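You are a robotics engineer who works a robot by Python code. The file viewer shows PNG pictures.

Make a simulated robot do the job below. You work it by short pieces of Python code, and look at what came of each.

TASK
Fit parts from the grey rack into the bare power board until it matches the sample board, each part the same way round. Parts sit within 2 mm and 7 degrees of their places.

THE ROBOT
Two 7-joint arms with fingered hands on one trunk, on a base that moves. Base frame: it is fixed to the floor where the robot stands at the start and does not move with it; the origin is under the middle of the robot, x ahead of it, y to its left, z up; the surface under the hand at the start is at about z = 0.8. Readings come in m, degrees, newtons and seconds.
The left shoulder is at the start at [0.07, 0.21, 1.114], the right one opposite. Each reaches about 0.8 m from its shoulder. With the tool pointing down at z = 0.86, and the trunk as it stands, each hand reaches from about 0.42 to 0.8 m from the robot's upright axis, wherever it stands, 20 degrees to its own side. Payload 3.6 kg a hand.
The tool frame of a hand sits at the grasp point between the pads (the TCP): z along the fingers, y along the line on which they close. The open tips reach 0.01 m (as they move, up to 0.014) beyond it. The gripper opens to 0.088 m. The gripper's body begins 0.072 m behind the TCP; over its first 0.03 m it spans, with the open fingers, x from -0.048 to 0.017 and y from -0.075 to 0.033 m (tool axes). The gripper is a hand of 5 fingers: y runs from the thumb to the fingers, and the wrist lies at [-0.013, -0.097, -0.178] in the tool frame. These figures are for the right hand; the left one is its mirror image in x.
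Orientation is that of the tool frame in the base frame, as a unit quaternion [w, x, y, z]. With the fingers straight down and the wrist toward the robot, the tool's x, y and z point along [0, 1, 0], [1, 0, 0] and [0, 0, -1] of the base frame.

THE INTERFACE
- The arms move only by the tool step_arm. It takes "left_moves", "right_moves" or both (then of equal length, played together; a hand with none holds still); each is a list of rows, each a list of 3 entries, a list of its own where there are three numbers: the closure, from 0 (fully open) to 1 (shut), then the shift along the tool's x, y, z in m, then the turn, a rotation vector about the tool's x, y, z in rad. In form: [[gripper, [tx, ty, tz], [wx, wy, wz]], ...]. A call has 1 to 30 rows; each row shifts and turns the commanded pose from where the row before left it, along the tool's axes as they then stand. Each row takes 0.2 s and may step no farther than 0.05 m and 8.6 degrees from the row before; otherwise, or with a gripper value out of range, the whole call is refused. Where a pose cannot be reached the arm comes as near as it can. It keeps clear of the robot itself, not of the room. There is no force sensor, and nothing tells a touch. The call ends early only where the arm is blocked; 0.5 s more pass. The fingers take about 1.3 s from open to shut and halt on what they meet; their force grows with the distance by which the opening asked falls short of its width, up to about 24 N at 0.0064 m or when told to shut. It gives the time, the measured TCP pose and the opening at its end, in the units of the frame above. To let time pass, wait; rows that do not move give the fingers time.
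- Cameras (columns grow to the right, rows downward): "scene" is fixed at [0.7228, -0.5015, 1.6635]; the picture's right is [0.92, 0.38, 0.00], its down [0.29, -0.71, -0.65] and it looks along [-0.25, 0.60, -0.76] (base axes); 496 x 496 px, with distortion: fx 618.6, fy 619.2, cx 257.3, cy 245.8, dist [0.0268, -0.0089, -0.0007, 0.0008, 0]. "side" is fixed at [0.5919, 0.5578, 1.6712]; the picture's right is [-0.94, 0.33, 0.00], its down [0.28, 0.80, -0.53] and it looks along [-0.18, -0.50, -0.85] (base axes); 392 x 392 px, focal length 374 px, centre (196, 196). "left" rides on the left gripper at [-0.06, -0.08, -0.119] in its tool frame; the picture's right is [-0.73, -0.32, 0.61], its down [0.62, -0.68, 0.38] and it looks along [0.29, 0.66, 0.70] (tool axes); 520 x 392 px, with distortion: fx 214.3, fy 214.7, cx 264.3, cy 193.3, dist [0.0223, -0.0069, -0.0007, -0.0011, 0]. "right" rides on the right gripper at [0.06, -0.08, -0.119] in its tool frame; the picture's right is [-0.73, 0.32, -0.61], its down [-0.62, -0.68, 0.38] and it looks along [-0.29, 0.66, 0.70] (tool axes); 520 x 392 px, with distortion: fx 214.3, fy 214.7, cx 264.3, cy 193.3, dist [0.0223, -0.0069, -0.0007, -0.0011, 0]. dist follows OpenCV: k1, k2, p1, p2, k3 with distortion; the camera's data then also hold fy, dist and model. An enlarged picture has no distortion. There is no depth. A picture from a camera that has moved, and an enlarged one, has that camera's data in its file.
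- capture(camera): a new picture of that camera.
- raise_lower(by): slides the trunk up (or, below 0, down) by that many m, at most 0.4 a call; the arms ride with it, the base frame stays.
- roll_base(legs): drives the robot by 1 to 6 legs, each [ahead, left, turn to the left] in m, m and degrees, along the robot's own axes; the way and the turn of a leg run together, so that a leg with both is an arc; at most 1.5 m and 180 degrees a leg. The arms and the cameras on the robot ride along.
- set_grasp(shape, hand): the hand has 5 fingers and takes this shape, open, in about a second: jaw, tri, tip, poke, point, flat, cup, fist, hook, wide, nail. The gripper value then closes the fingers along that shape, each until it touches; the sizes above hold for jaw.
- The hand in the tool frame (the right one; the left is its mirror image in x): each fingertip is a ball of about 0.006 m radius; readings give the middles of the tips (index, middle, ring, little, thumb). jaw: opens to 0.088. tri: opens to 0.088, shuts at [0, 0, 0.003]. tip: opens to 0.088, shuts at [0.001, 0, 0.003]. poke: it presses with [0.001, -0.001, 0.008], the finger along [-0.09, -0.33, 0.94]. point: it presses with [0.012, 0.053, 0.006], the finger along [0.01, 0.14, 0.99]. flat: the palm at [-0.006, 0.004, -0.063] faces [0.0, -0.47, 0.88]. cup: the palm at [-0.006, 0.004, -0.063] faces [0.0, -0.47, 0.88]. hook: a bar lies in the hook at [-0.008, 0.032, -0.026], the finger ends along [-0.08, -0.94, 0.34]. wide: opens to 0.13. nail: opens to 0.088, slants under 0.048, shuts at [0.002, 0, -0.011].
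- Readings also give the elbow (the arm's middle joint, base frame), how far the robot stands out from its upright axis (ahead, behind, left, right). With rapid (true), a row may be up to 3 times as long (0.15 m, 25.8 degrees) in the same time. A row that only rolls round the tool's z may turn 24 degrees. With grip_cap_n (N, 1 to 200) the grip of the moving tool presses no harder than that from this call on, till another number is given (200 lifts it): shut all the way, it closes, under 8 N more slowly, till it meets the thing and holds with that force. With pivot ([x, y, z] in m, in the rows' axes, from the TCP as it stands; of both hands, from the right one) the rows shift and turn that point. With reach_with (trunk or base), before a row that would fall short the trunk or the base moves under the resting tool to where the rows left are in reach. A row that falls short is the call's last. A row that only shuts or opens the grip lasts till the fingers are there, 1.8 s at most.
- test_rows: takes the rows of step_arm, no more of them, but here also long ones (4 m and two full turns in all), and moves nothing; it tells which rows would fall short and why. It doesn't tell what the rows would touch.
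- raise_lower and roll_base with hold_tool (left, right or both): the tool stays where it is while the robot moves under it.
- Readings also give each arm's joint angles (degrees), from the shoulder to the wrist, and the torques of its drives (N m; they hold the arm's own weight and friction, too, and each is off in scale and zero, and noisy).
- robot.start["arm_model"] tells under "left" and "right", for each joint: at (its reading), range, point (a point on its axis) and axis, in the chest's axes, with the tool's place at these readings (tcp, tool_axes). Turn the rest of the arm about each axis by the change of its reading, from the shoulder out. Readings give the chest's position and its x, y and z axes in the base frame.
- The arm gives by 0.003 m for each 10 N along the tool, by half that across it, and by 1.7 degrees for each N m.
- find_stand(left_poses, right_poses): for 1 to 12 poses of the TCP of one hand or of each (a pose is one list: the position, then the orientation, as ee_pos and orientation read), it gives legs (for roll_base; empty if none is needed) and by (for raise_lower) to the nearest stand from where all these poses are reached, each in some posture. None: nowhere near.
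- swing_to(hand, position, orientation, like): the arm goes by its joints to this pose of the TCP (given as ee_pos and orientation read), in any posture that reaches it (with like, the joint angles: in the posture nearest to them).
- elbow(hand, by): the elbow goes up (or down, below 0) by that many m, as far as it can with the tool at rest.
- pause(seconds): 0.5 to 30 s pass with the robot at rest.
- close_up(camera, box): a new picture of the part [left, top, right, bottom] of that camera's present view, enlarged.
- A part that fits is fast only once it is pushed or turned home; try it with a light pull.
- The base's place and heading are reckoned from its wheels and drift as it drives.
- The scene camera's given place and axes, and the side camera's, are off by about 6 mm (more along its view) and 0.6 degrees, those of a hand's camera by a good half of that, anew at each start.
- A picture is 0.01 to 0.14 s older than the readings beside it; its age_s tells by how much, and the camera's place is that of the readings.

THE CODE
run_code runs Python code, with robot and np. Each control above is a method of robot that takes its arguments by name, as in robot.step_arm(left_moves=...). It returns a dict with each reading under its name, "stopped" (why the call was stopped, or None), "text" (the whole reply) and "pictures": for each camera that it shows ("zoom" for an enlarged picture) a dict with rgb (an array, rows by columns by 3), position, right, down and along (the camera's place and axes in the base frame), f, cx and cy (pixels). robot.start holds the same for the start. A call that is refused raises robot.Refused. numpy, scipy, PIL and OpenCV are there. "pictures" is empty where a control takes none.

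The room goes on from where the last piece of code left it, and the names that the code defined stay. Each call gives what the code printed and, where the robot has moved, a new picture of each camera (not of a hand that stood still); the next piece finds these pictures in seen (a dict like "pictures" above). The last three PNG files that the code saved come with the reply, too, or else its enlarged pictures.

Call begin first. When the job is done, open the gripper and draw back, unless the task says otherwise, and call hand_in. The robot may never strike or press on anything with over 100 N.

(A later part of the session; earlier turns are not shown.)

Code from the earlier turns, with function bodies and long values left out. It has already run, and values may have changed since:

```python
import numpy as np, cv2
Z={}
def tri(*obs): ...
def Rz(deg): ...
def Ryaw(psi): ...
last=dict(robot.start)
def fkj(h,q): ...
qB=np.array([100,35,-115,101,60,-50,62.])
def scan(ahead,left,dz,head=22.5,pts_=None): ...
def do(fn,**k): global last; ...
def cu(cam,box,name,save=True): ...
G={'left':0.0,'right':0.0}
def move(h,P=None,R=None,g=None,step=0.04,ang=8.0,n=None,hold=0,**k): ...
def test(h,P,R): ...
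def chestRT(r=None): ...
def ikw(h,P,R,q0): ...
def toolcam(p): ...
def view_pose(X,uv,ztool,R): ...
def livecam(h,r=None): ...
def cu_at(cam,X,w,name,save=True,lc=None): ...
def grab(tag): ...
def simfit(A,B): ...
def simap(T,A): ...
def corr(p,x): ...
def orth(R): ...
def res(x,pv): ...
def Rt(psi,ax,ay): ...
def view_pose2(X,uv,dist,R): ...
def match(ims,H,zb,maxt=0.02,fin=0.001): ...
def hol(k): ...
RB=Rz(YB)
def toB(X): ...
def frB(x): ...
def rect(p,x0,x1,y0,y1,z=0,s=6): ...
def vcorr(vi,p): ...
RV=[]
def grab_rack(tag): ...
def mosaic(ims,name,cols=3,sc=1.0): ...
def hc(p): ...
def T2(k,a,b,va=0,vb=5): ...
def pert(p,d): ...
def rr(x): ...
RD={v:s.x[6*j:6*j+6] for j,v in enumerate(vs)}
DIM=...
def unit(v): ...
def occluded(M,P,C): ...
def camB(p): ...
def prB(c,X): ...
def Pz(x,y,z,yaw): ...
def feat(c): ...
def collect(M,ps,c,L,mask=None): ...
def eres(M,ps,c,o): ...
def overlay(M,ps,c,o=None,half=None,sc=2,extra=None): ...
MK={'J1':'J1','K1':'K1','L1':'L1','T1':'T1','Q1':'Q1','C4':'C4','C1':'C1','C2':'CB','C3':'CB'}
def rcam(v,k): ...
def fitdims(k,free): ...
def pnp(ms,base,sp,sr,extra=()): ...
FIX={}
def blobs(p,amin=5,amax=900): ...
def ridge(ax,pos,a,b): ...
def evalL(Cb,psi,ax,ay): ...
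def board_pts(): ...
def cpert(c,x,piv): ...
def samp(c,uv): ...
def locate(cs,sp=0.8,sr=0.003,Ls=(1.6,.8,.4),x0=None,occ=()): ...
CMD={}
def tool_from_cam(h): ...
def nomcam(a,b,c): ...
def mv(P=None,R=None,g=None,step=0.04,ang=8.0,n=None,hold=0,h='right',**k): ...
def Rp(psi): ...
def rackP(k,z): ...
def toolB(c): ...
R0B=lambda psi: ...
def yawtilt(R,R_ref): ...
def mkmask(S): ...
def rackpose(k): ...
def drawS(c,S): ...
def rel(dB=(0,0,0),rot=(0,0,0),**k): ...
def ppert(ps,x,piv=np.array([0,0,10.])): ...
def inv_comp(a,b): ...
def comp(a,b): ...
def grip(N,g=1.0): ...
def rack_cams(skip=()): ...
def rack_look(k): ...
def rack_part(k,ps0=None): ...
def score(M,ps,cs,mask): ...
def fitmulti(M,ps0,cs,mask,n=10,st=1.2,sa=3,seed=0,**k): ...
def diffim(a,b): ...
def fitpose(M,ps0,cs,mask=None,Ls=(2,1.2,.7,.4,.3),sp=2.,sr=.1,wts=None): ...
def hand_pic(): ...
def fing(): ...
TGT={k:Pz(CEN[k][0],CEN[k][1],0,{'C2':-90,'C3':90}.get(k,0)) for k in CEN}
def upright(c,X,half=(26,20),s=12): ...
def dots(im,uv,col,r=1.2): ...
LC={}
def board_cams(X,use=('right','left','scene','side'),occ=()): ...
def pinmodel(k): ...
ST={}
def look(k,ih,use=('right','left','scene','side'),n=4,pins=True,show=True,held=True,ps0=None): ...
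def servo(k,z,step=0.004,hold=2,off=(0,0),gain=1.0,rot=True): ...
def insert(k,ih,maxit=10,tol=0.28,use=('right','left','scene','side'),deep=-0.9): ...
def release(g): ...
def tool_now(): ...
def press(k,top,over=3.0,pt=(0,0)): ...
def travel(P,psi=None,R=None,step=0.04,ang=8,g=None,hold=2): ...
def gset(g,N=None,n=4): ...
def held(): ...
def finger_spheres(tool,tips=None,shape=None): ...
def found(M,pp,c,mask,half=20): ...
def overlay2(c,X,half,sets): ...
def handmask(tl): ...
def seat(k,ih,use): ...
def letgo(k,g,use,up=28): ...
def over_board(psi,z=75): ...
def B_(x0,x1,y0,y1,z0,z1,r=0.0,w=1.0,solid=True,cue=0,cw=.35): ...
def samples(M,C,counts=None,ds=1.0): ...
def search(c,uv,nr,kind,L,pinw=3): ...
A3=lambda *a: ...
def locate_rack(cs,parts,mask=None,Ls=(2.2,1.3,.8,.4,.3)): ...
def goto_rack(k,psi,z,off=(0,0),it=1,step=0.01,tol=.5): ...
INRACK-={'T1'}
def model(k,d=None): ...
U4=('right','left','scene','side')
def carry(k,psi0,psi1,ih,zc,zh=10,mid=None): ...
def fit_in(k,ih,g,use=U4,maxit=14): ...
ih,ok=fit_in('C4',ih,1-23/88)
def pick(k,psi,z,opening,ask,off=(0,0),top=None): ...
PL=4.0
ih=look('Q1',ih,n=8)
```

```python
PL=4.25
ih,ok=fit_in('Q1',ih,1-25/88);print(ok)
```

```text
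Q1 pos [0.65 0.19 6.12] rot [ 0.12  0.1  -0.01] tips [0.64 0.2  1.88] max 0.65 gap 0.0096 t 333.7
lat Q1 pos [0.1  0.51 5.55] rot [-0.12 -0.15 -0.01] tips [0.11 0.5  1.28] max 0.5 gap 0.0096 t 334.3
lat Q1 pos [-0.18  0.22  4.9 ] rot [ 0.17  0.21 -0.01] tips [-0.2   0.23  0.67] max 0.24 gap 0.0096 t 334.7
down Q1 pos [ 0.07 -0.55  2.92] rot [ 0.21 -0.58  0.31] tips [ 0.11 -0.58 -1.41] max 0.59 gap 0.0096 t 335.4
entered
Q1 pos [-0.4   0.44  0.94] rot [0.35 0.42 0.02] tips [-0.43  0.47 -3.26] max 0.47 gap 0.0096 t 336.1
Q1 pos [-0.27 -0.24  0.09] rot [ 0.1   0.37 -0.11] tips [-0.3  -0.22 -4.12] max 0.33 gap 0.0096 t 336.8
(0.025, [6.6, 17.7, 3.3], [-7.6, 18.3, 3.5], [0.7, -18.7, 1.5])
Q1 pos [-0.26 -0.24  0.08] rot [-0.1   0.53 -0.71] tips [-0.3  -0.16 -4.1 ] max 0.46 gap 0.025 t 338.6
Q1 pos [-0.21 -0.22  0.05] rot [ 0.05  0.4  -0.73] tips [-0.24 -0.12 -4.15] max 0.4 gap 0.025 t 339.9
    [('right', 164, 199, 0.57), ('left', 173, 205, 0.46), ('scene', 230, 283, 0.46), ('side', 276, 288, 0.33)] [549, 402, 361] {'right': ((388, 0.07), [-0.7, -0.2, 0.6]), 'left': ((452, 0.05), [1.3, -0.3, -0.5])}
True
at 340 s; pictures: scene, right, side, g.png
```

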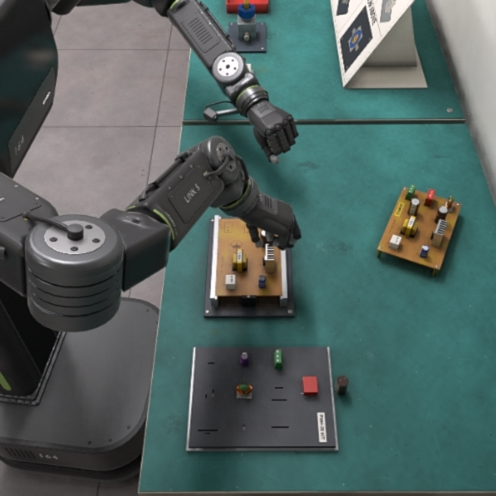

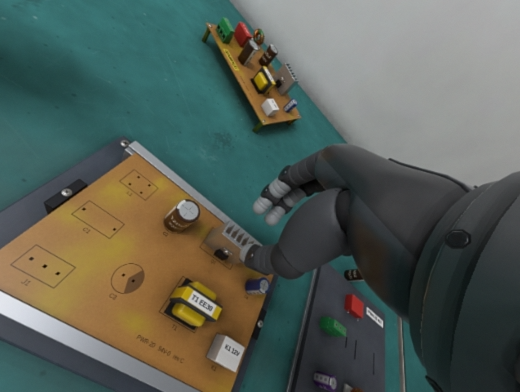

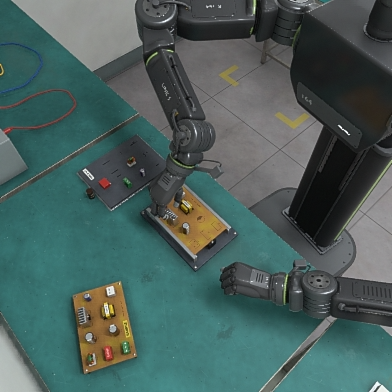

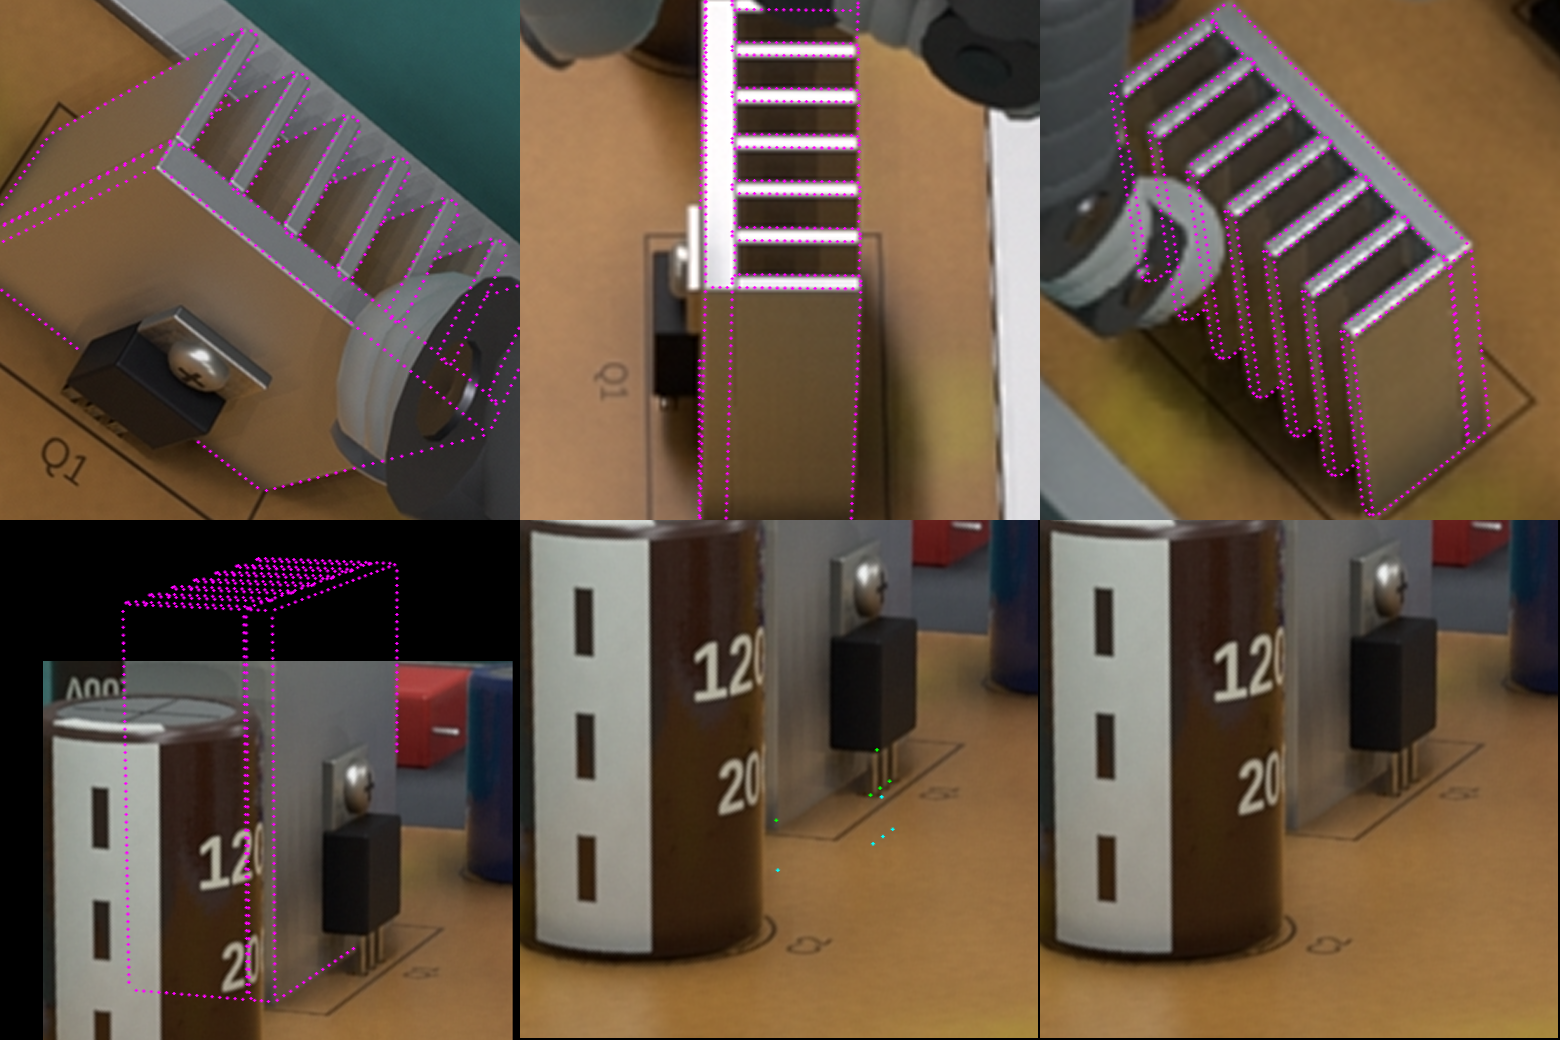

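```python
over_board(0,85)
def topview(c,X,yaw=0,half=16,s=14):
    v=upright(c,X,(half,half),s);return v['rgb']
ims=[];X=rackpose('L1')[0]+[0,0,12]
for v in range(6):
    p=hc(RV[v]['ims']['L1']);c=camB(pert(p,RD[v]) if v in RD else p);d=c['C']-X;im=topview(c,X).copy()
    cv2.putText(im,'rack az %d el %d'%(np.degrees(np.arctan2(d[1],d[0])),np.degrees(np.arcsin(unit(d)[2]))),(5,20),0,.7,(255,255,0),2);ims.append(im)
mosaic(ims,'l1a',3)
cs_=[camB(pert(Z['s_sample1'],FIX['scene'])),camB(hc({**Z['l_s1'],'cam':'left'}))]
Xs,e=tri((pert(Z['s_sample1'],FIX['scene']),(372,170)),(pert(Z['d_sample'],FIX['side']),(120,330)));print(Xs,e)
cs_.append(camB(pert(cu_at('side',Xs,65,'tmp',False,LC['side']),FIX['side'])));cs_.append(camB(pert(cu_at('scene',Xs,83,'tmp',False,LC['scene']),FIX['scene'])))
ims=[]
for c in cs_[1:]:
    d=frB(c['C'])-Xs;im=topview(c,toB(Xs)).copy();cv2.putText(im,'sample az %d el %d'%(np.degrees(np.arctan2(d[1],d[0]))+1.5,np.degrees(np.arcsin(unit(d)[2]))),(5,20),0,.7,(255,255,0),2);ims.append(im)
mosaic(ims,'l1b',3)
```

```text
[0.752  0.3679 0.8413] [0.21, 0.21]
at 342 s; pictures: scene, right, side, l1a.png, l1b.png
```

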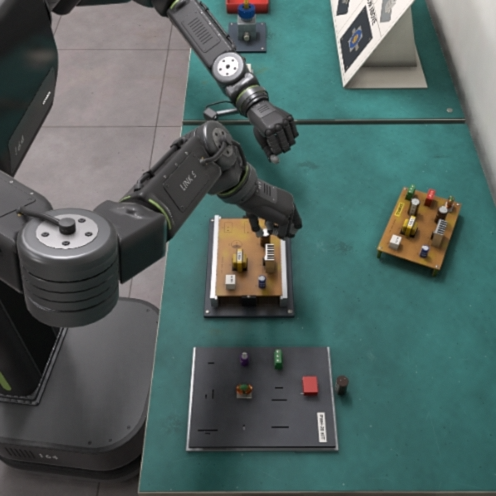

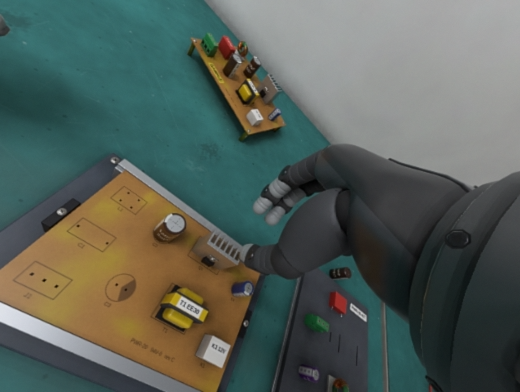

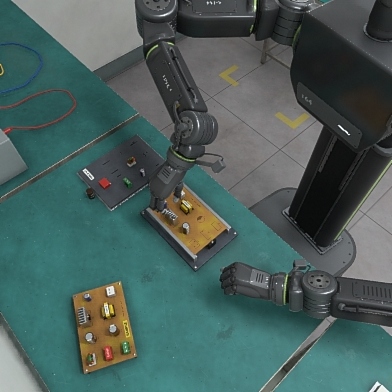

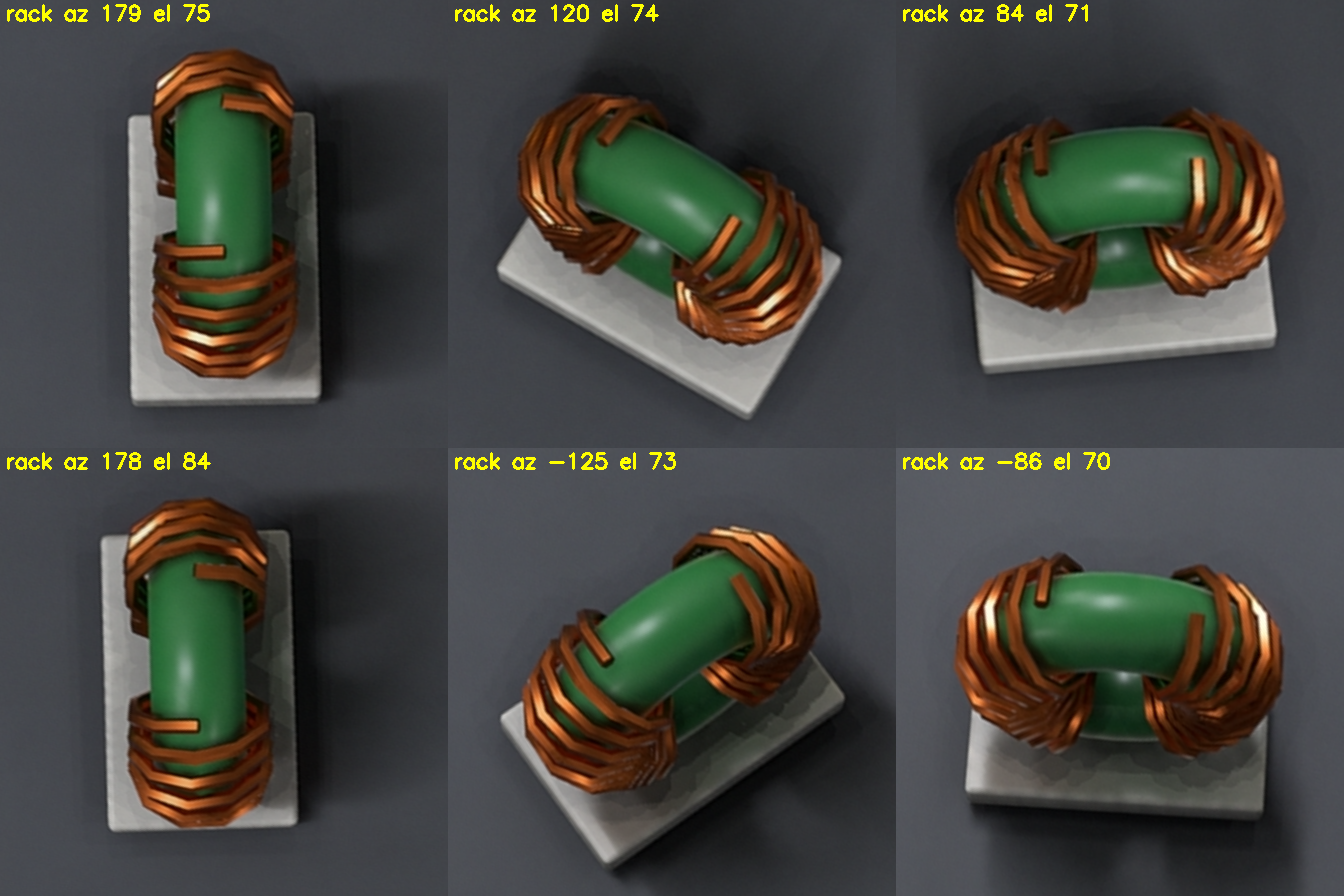

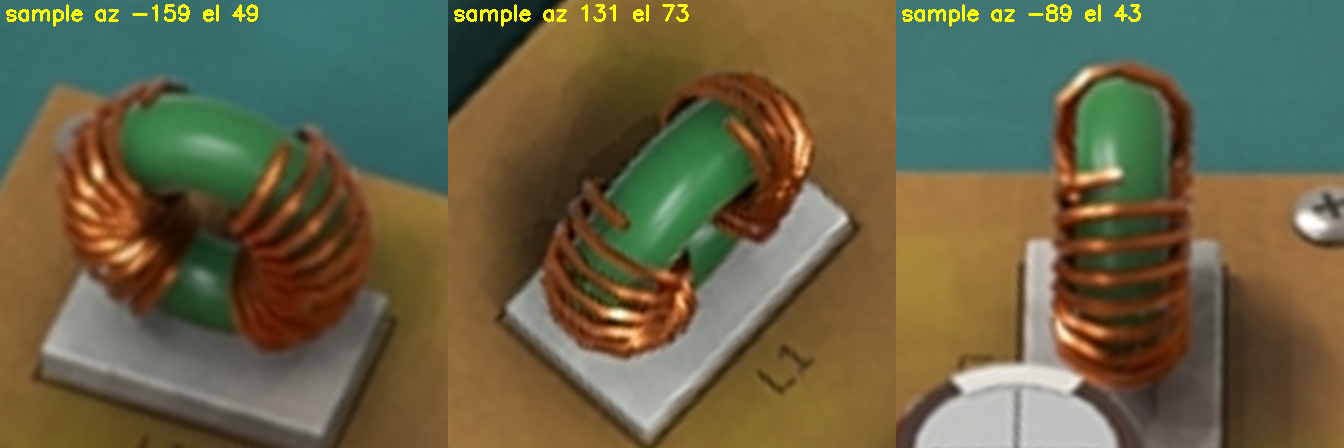

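```python
def planeview(c,O,U,V,hu,hv,s=14):
    us=np.arange(-hu,hu,1/s);vs=np.arange(hv,-hv,-1/s);A,B=np.meshgrid(us,vs);P=O+A.ravel()[:,None]*U+B.ravel()[:,None]*V;uv=(prB(c,P)-.5).astype(np.float32)
    im=cv2.remap(c['rgb'],uv[:,0].reshape(A.shape),uv[:,1].reshape(A.shape),cv2.INTER_CUBIC)
    for a in range(-int(hu)//5*5,int(hu)+1,5): cv2.line(im,(int((a+hu)*s),0),(int((a+hu)*s),im.shape[0]),(255,255,0) if a else (255,0,0),1)
    for b in range(-int(hv)//5*5,int(hv)+1,5): cv2.line(im,(0,int((hv-b)*s)),(im.shape[1],int((hv-b)*s)),(255,255,0) if b else (255,0,0),1)
    return im
cL=locate([camB(hc(Z[n])) for n in('lvb','lvc')],6,.02,Ls=(4,2,1,.5))[0][0]
cS=camB(pert(Z['s_rack1'],FIX['scene']));O=rackpose('L1')[0]+[0,0,15]
mosaic([planeview(c,O+d,A3(1,0,0),A3(0,0,1),16,16) for c,d in((cS,A3(.8,0,0)),(rcam(5,'L1'),0))],'g',2)
print(tri((pert(hc(RV[0]['ims']['L1']),RD[0]),(1305-1040,210)),(pert(hc(RV[5]['ims']['L1']),RD[5]),(218,546-392))))
X,e=tri((pert(hc(RV[0]['ims']['L1']),RD[0]),(1305-1040,210)),(pert(hc(RV[5]['ims']['L1']),RD[5]),(218,546-392)));print(toB(X)-rackpose('L1')[0])
```

```text
(array([ 0.5422, -0.1154,  0.8371]), [0.13, 0.13])
[-5.3355  0.2195 25.3996]
at 342 s; pictures: g.png
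```

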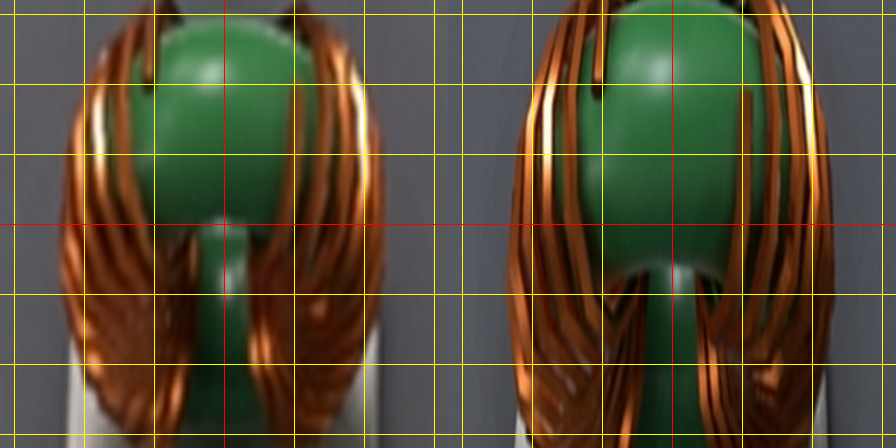

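```python
_model6=model
def model(k,d=None):
    M=_model6(k,d)
    if k=='L1': M[1]=B_(-4.9,4.9,-11.8,11.8,7,23,2,0);M.append(B_(-4.9,4.9,-7.5,7.5,3,26.5,2,0))
    return M
ih=pick('L1',90,19,21,8,top=26)
```

```text
[ 0.24  0.73 -0.23 -0.18  0.27 -0.15]
at [ 0.6   0.23 39.13] [-0.01  0.2  -0.04] (80, 81)
at [ 1.31 -0.09 19.37] [-0.12  0.27 -0.05] (54, 55)
at [-0.73 -0.81 20.25] [-0.11  0.27 -0.05] (45, 48)
at [ 0.19  0.08 18.09] [-0.05  0.19 -0.02] (50, 52)
at [ 0.16  0.04 18.09] [-0.05  0.19 -0.01] (50, 52)
(0.0195, [7.2, 15.8, 3.4], [-6.7, 17.1, 2.8], [-0.1, -16.8, 3.4])
no rack fix
tool [ 1.21 -0.53 18.31] part [ 1.13 -0.63  0.17] [-0.93 -0.71 -0.47] inhand [ 0.03 -0.08 18.14] [('right', 47, 51, 0.08)]
g 0.909 ask 8.0 (0.0085, [7.2, 9.5, 2.9], [-8.2, 11.1, 3.5], [-0.1, -10.2, 2.1]) 352.0
no rack fix
tool [ 1.12 -0.72 18.51] part [ 0.85 -1.04 -0.02] [-1.62  0.2   0.69] inhand [ 0.21 -0.31 18.53] [('right', 47, 50, 0.13)]
no rack fix
tool [ 0.89 -1.38 22.44] part [ 0.31 -1.65  3.72] [1.19 1.07 2.78] inhand [ 0.51 -0.25 18.71] [('right', 46, 50, 0.17)]
(0.0059, [8.9, 10.5, 4.2], [-7.2, 11.0, 4.6], [0.2, -10.7, 2.6])
at 353 s; pictures: scene, right, side, g.png
```

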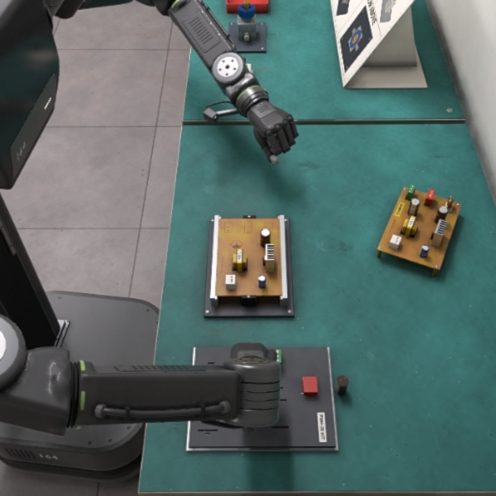

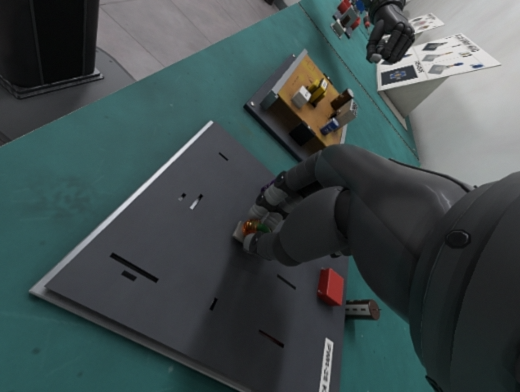

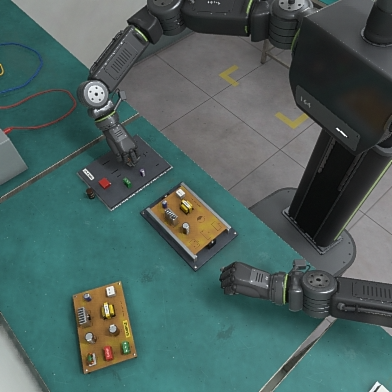

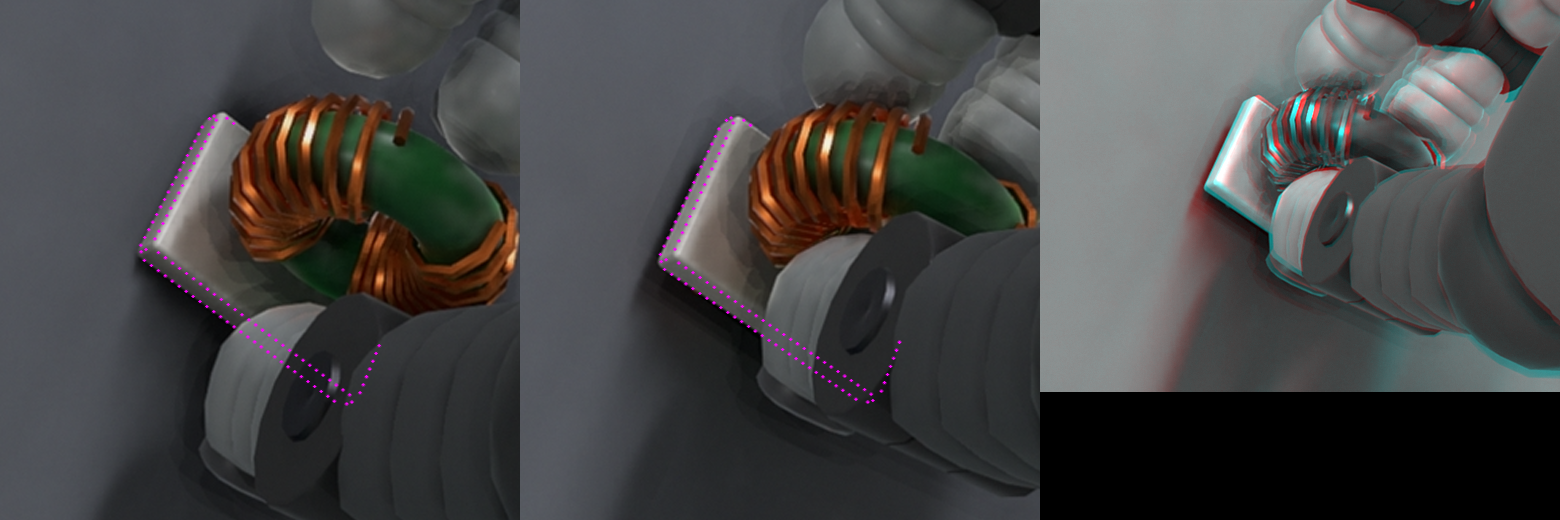

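```python
def carry_via(k,ih,way,psi1,zc,zh=12):
    b=toB(CMD['right'][0]);rel((0,0,4),step=0.002);rel((0,0,ih[0][2]+zc-b[2]-4),step=0.007);held()
    for x,y,psi in way: travel(frB([x,y,zc+ih[0][2]]),psi,step=0.013,ang=5,hold=0);held()
    travel(frB(TGT[k][0]+[0,0,zc]-Ryaw(psi1)@ih[0]),psi1,step=0.011,ang=5,hold=0);held()
    rel((0,0,zh-zc),step=0.005,hold=2);print(fing());held()
    INRACK.discard(k);ST['cur']=k
PL=4.2
carry_via('L1',ih,[(90,-115,30),(88,70,0)],0,24)
ih=look('L1',ih,n=10);print(ih[0])
```

```text
(0.0058, [8.9, 10.5, 4.2], [-7.2, 11.0, 4.6], [0.2, -10.7, 2.6])
L1 pos [ 3.73 -0.6   9.77] rot [ 2.96 -0.74  3.68] tips [ 3.78 -0.38  5.58] max 4.11 gap 0.0058 t 366.2
    [('right', 51, 55, 0.42), ('left', 59, 74, 0.32), ('scene', 46, 67, 0.55), ('side', 22, 37, 0.62)] [140, 139, 139, 139, 139, 131, 102, 101, 101, 72] {'right': ((471, 0.06), [-0.8, -0.2, 0.4]), 'left': ((382, 0.08), [0.3, -1.5, 0.4])}
[ 0.5667  0.333  20.2564]
at 366 s; pictures: scene, right, side, g.png
```

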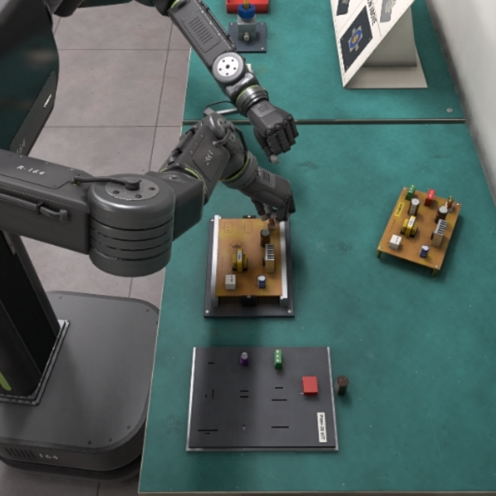

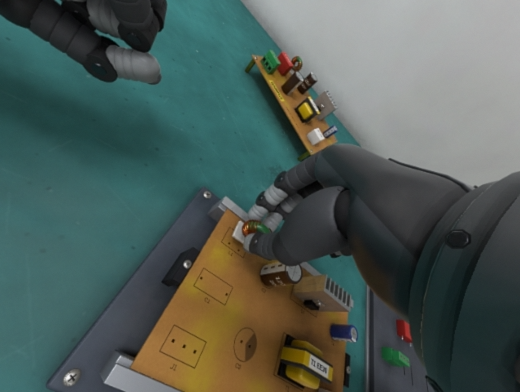

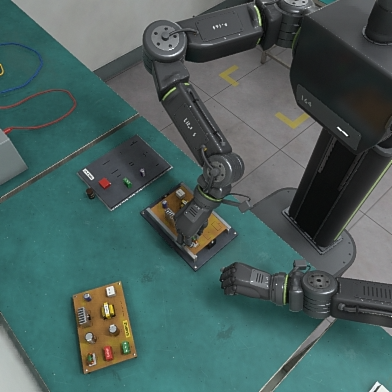

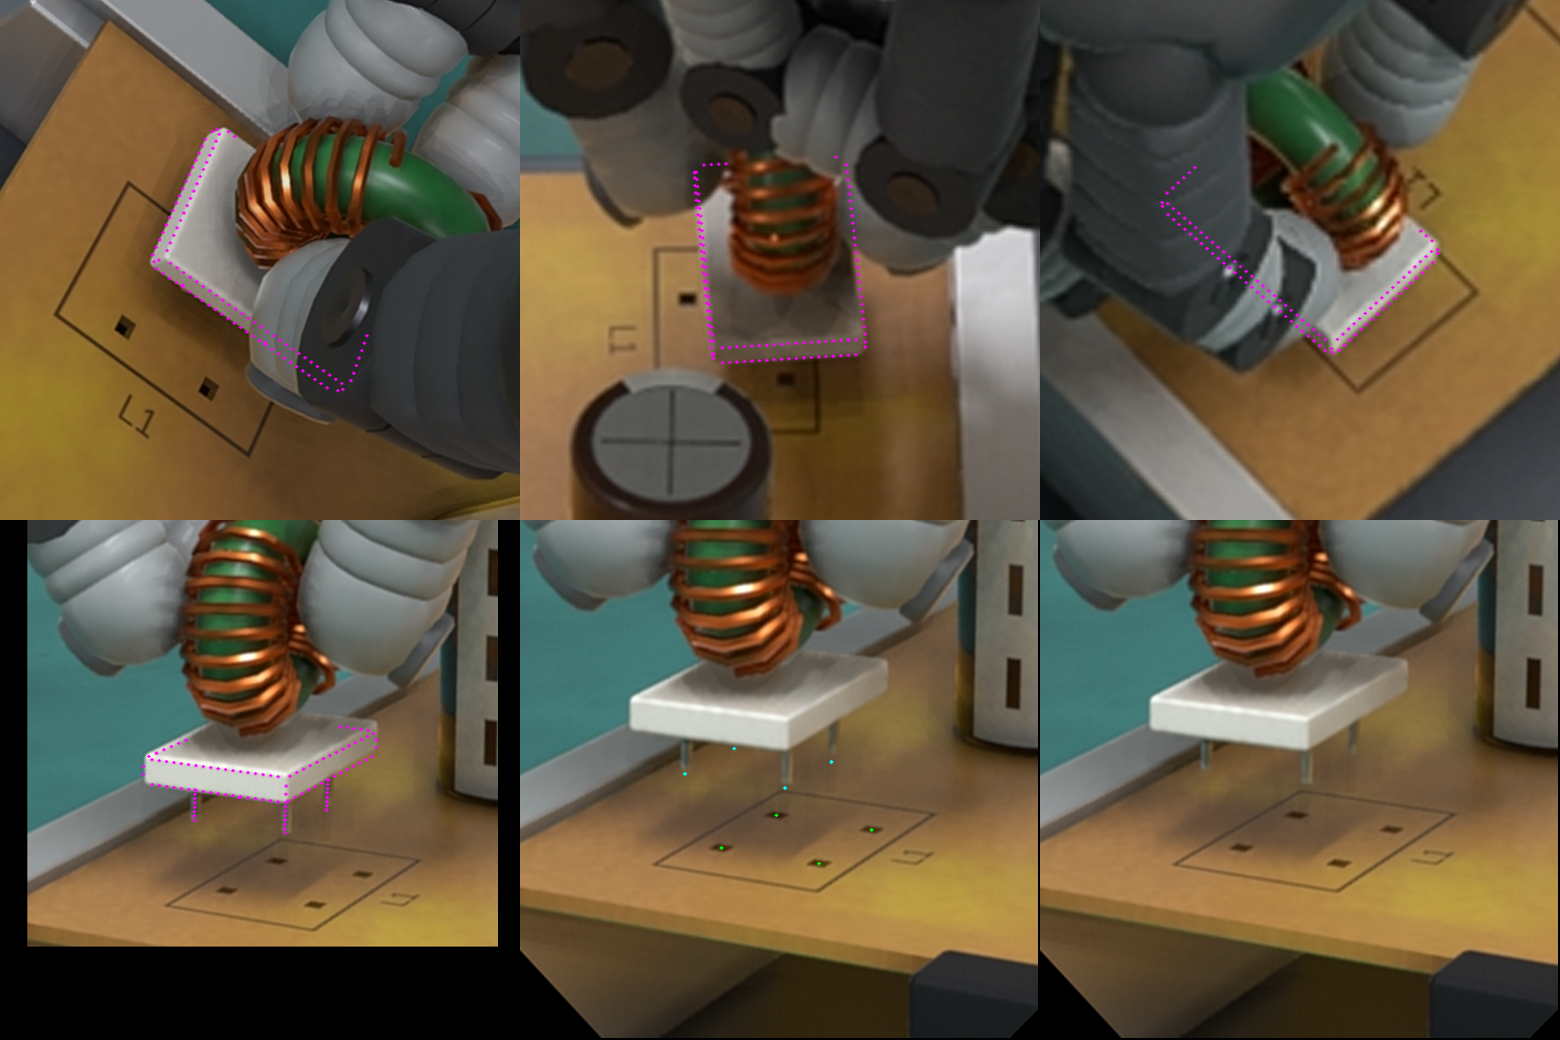

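```python
PL=3.75
ih,ok=fit_in('L1',ih,1-20/88);print(ok)
```

```text
L1 pos [ 0.73 -0.55  5.13] rot [-0.99  0.79  0.52] tips [ 0.68 -0.61  1.38] max 0.73 gap 0.0058 t 367.2
lat L1 pos [-0.15  0.09  4.91] rot [-1.31  0.52 -0.1 ] tips [-0.19  0.    1.17] max 0.2 gap 0.0058 t 368.1
down L1 pos [-0.09 -0.13  3.67] rot [-2.91 -2.01 -1.11] tips [ 0.04 -0.32 -0.08] max 0.41 gap 0.0058 t 368.6
down L1 pos [-0.03  0.39  2.66] rot [-2.   -0.09 -0.61] tips [-0.03  0.26 -1.09] max 0.32 gap 0.0058 t 369.2
entered
L1 pos [-0.42  0.32  0.17] rot [-1.31 -1.41  0.04] tips [-0.32  0.24 -3.57] max 0.33 gap 0.0058 t 370.2
(0.0164, [8.3, 15.9, 3.5], [-6.8, 16.2, 3.9], [0.5, -17.0, 3.0])
L1 pos [-0.33  0.39 -0.07] rot [-0.93 -1.14  0.2 ] tips [-0.26  0.33 -3.82] max 0.35 gap 0.0164 t 371.7
L1 pos [-0.37  0.33 -0.11] rot [-0.83 -0.85  0.03] tips [-0.31  0.28 -3.86] max 0.32 gap 0.0164 t 373.3
    [('right', 84, 85, 0.3), ('left', 65, 71, 0.47), ('scene', 58, 62, 0.26), ('side', 39, 60, 0.82)] [152, 133, 116] {'right': ((380, 0.04), [0.8, 0.5, 1.0]), 'left': ((278, 0.08), [0.4, -1.3, 0.3])}
True
at 373 s; pictures: scene, right, side, g.png
```

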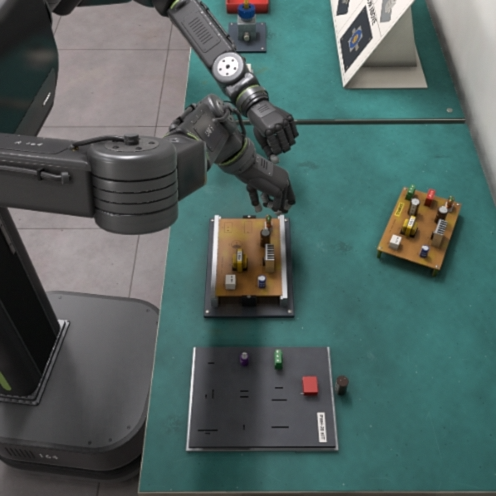

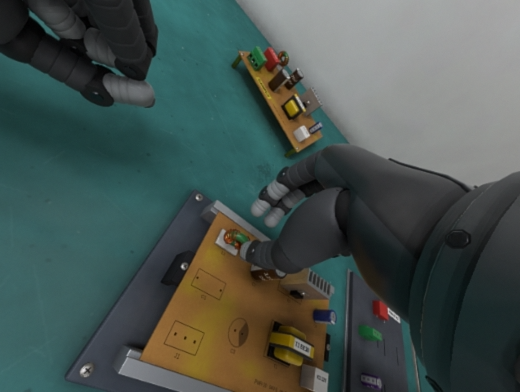

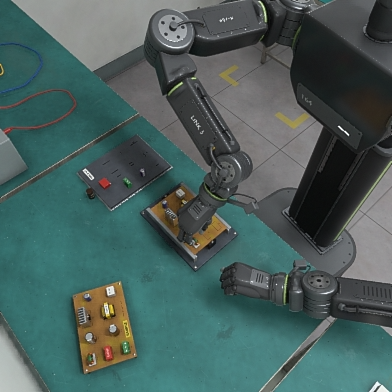

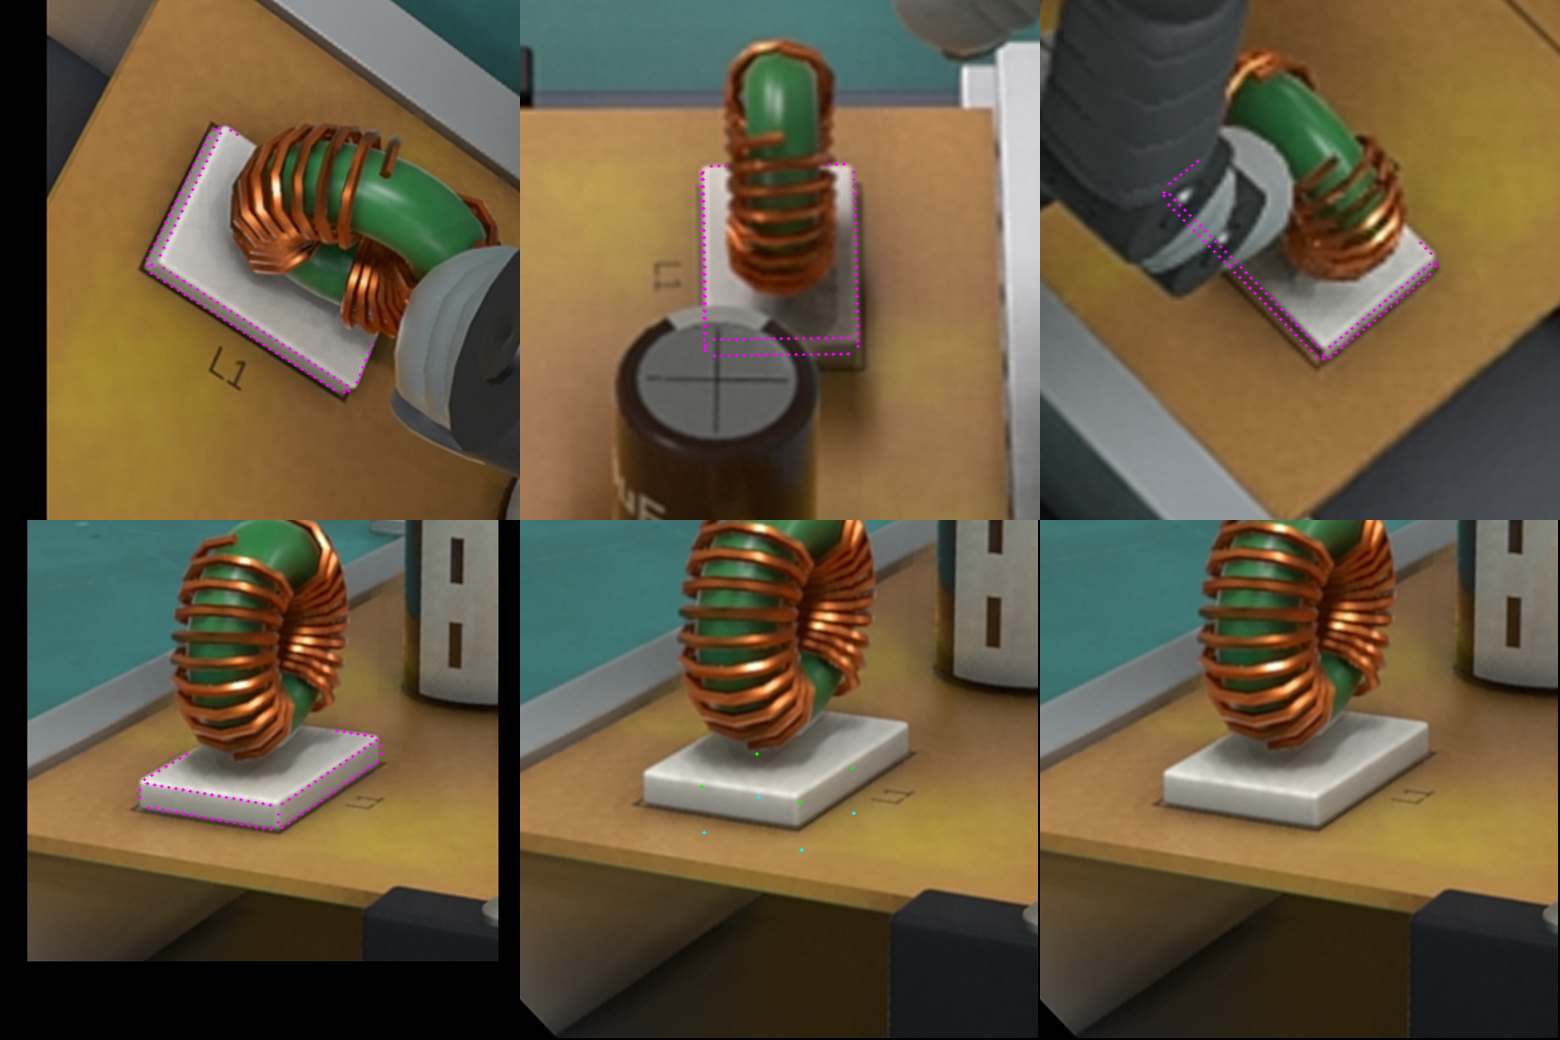

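```python
over_board(0,95)
do('set_grasp',shape='tip',hand='right');G['right']=0
print(travel(frB([40,-100,95]),-45))
ih=pick('J1',-90,17,33,21.7)
print(last['right_joint angles'])
```

```text
[ 0.97  0.97 -1.13 -0.4   0.27  0.19]
[ 0.98 -0.65 -0.83 -0.2   0.16 -0.15]
at [-0.78 -0.57 34.23] [-0.54 -0.13 -0.18] (94, 121)
at [ 1.37 -1.19 16.25] [-0.3  -2.03  0.01] (20, 36)
at [-2.29  0.36 17.41] [-0.6   1.77 -0.14] (92, 131)
at [-0.28 -0.38 17.12] [-0.69  0.28 -0.16] (87, 114)
(0.0327, [0.3, 22.1, 2.6], [-7.2, -2.9, -39.4], [-0.6, -24.2, 1.3])
no rack fix
tool [ 0.43 -0.01 15.88] part [ 1.32  0.56 -1.18] [ 0.58 -2.01  0.28] inhand [ 0.4  -0.63 17.08] [('right', 98, 113, 0.41)]
g 0.753 ask 21.7 (0.0191, [-0.9, 16.2, 3.6], [-7.5, -2.2, -43.1], [0.4, -18.0, 3.2]) 386.3
no rack fix
tool [ 1.73 -0.45 18.05] part [-1.94 -0.26  0.22] [-0.03  8.71  0.14] inhand [-4.17 -0.32 17.71] [('right', 38, 47, 0.36)]
no rack fix
tool [ 0.93  0.74 19.66] part [-2.77  0.9   1.56] [-0.74  8.64  0.27] inhand [-4.19 -0.3  17.99] [('right', 38, 45, 0.32)]
(0.019, [0.0, 15.7, 3.2], [-6.8, -2.9, -45.8], [0.3, -17.5, 3.2])
[106.6, 21.2, -143.4, 90.2, 84.2, -74.1, 150.2]
at 388 s; pictures: scene, right, side, g.png
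```

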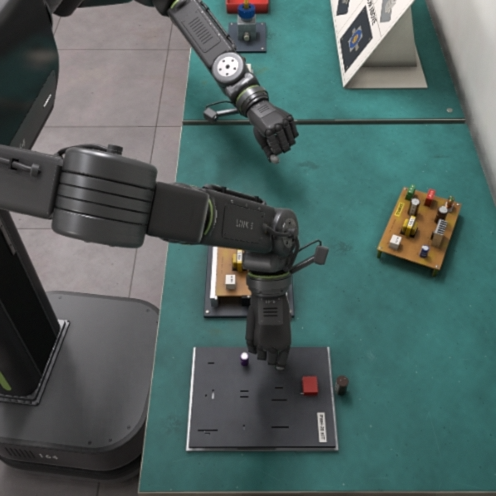

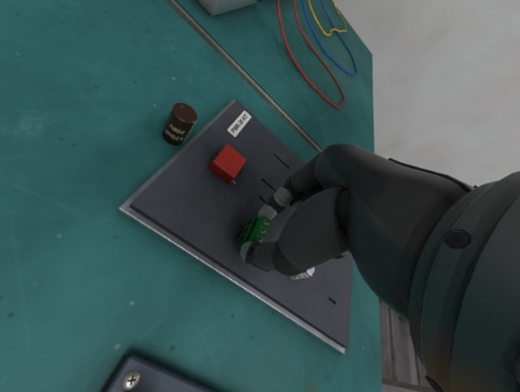

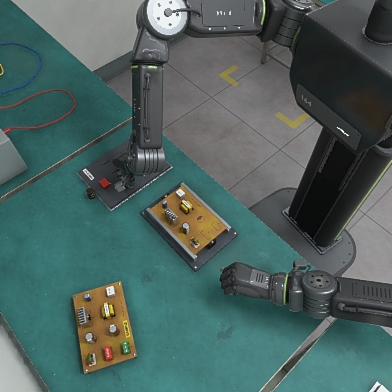

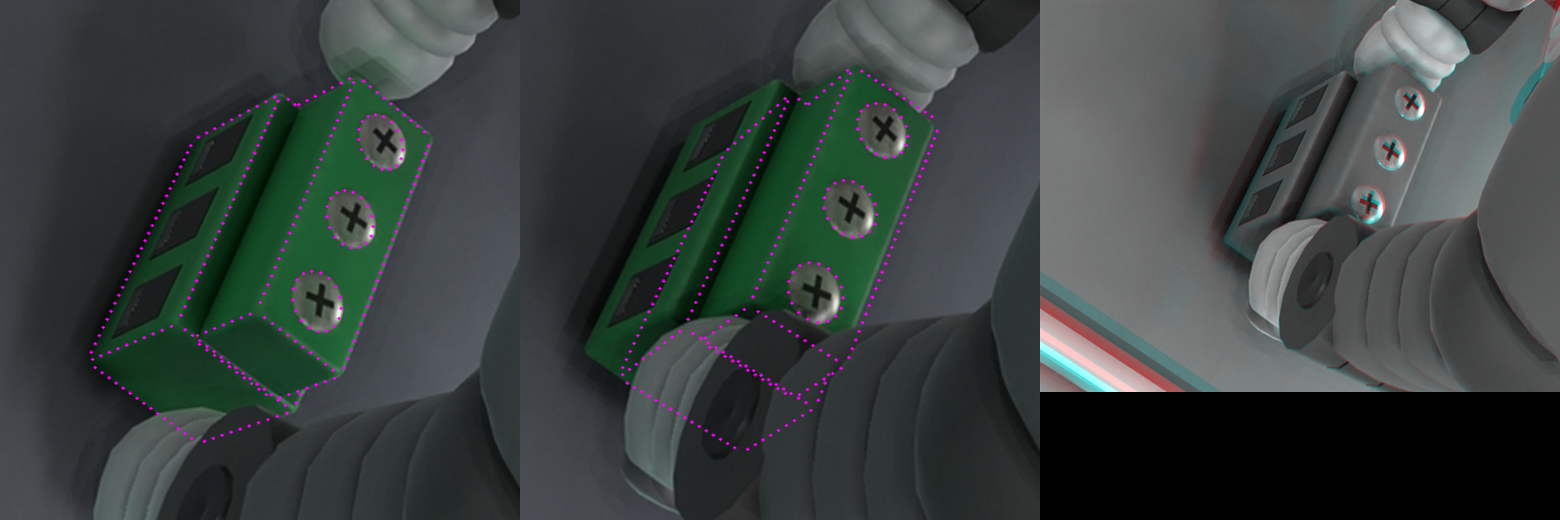

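```python
c=hand_pic();tl=toolB(c);ih_nom=(A3(0,-.4,17.5),Ryaw(-90).T@Rz(180))
pp,st,sc=fitmulti(model('J1'),comp(tl,ih_nom),[c],mkmask(finger_spheres(tl)),n=12,st=.7,sa=2,sp=.7,sr=.04);ih=inv_comp(tl,pp);print(ih[0],yawtilt(pp[1],Rz(180)),st,sc)
im=planeview(c,pp[0]+pp[1]@A3(-5.97,0,5),pp[1]@A3(0,-1,0),pp[1]@A3(0,0,1),15,10,20)
mosaic([overlay(model('J1'),pp,c,half=22),im],'g',2)
```

```text
[ 0.2639 -1.0509 17.667 ] [-0.3429 -2.238  -0.0921] [('right', 68, 79, 0.28)] [61, 61, 61, 61, 61, 61, 61, 61, 61, 61, 32, 27]
at 388 s; pictures: g.png
```

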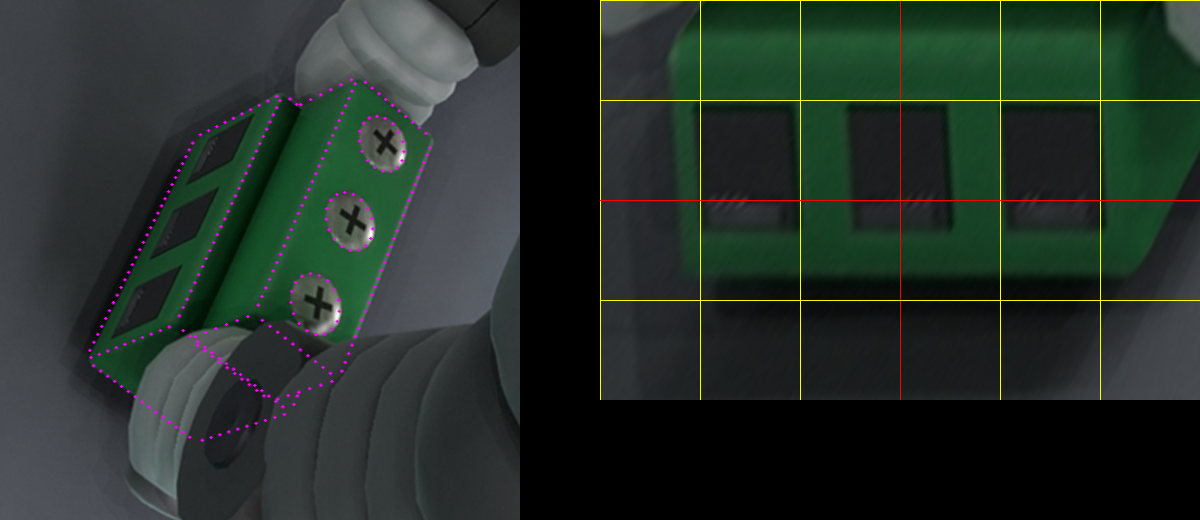

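```python
_model7=model
def model(k,d=None):
    M=_model7(k,d)
    if k=='J1':
        n=A3(-1,0,0);x=-6.0
        for y in(-7.62,0,7.62):
            for s in(-1,1): M.append(('seg',A3(x,y+s*2.6,3.5),A3(x,y+s*2.6,9.8),15,.7,n,A3(0,s,0)))
            M.append(('seg',A3(x,y-2.6,3.45),A3(x,y+2.6,3.45),15,.7,n,A3(0,0,-1)));M.append(('seg',A3(x,y-2.6,9.8),A3(x,y+2.6,9.8),15,.7,n,A3(0,0,1)))
    return M
for P,psi in[((-20,-140,40),-20),((-78,-90,40),35),((-78,68,40),90),((-36,68,20),90)]:
    q,e,_=ikw('right',frB(P),Rp(psi),qB);print(q.round(),e<1e-3)
PL=4.0
carry_via('J1',ih,[(-20,-140,-20),(-78,-90,35),(-78,68,90)],90,23)
ih=look('J1',ih,n=10);print(ih[0])
```

```text
[  97.   55. -119.  128.   40.  -71.  100.] True
[ 103.   65. -126.  134.   49.  -38.   45.] True
[ 101.   32. -121.  115.  107.  -29.  -30.] True
[  93.   30. -116.  104.  112.  -34.  -40.] True
(0.0211, [0.1, 15.7, 3.3], [-7.5, -4.5, -41.3], [-0.3, -18.0, 2.1])
J1 pos [ 2.96 -0.44 10.28] rot [-2.46  1.24 -0.61] tips [ 2.87 -0.61  6.28] max 2.95 gap 0.0211 t 403.2
    [('right', 76, 121, 0.77), ('left', 35, 57, 0.67), ('scene', 10, 14, 0.64), ('side', 0, 0, 0)] [118, 118, 118, 118, 118, 118, 118, 118, 110, 71] {'right': ((250, 0.03), [0.6, 0.9, -1.0]), 'left': ((282, 0.08), [0.3, -1.4, 0.4])}
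[-0.1086 -1.2874 18.4446]
at 403 s; pictures: scene, right, side, g.png
```

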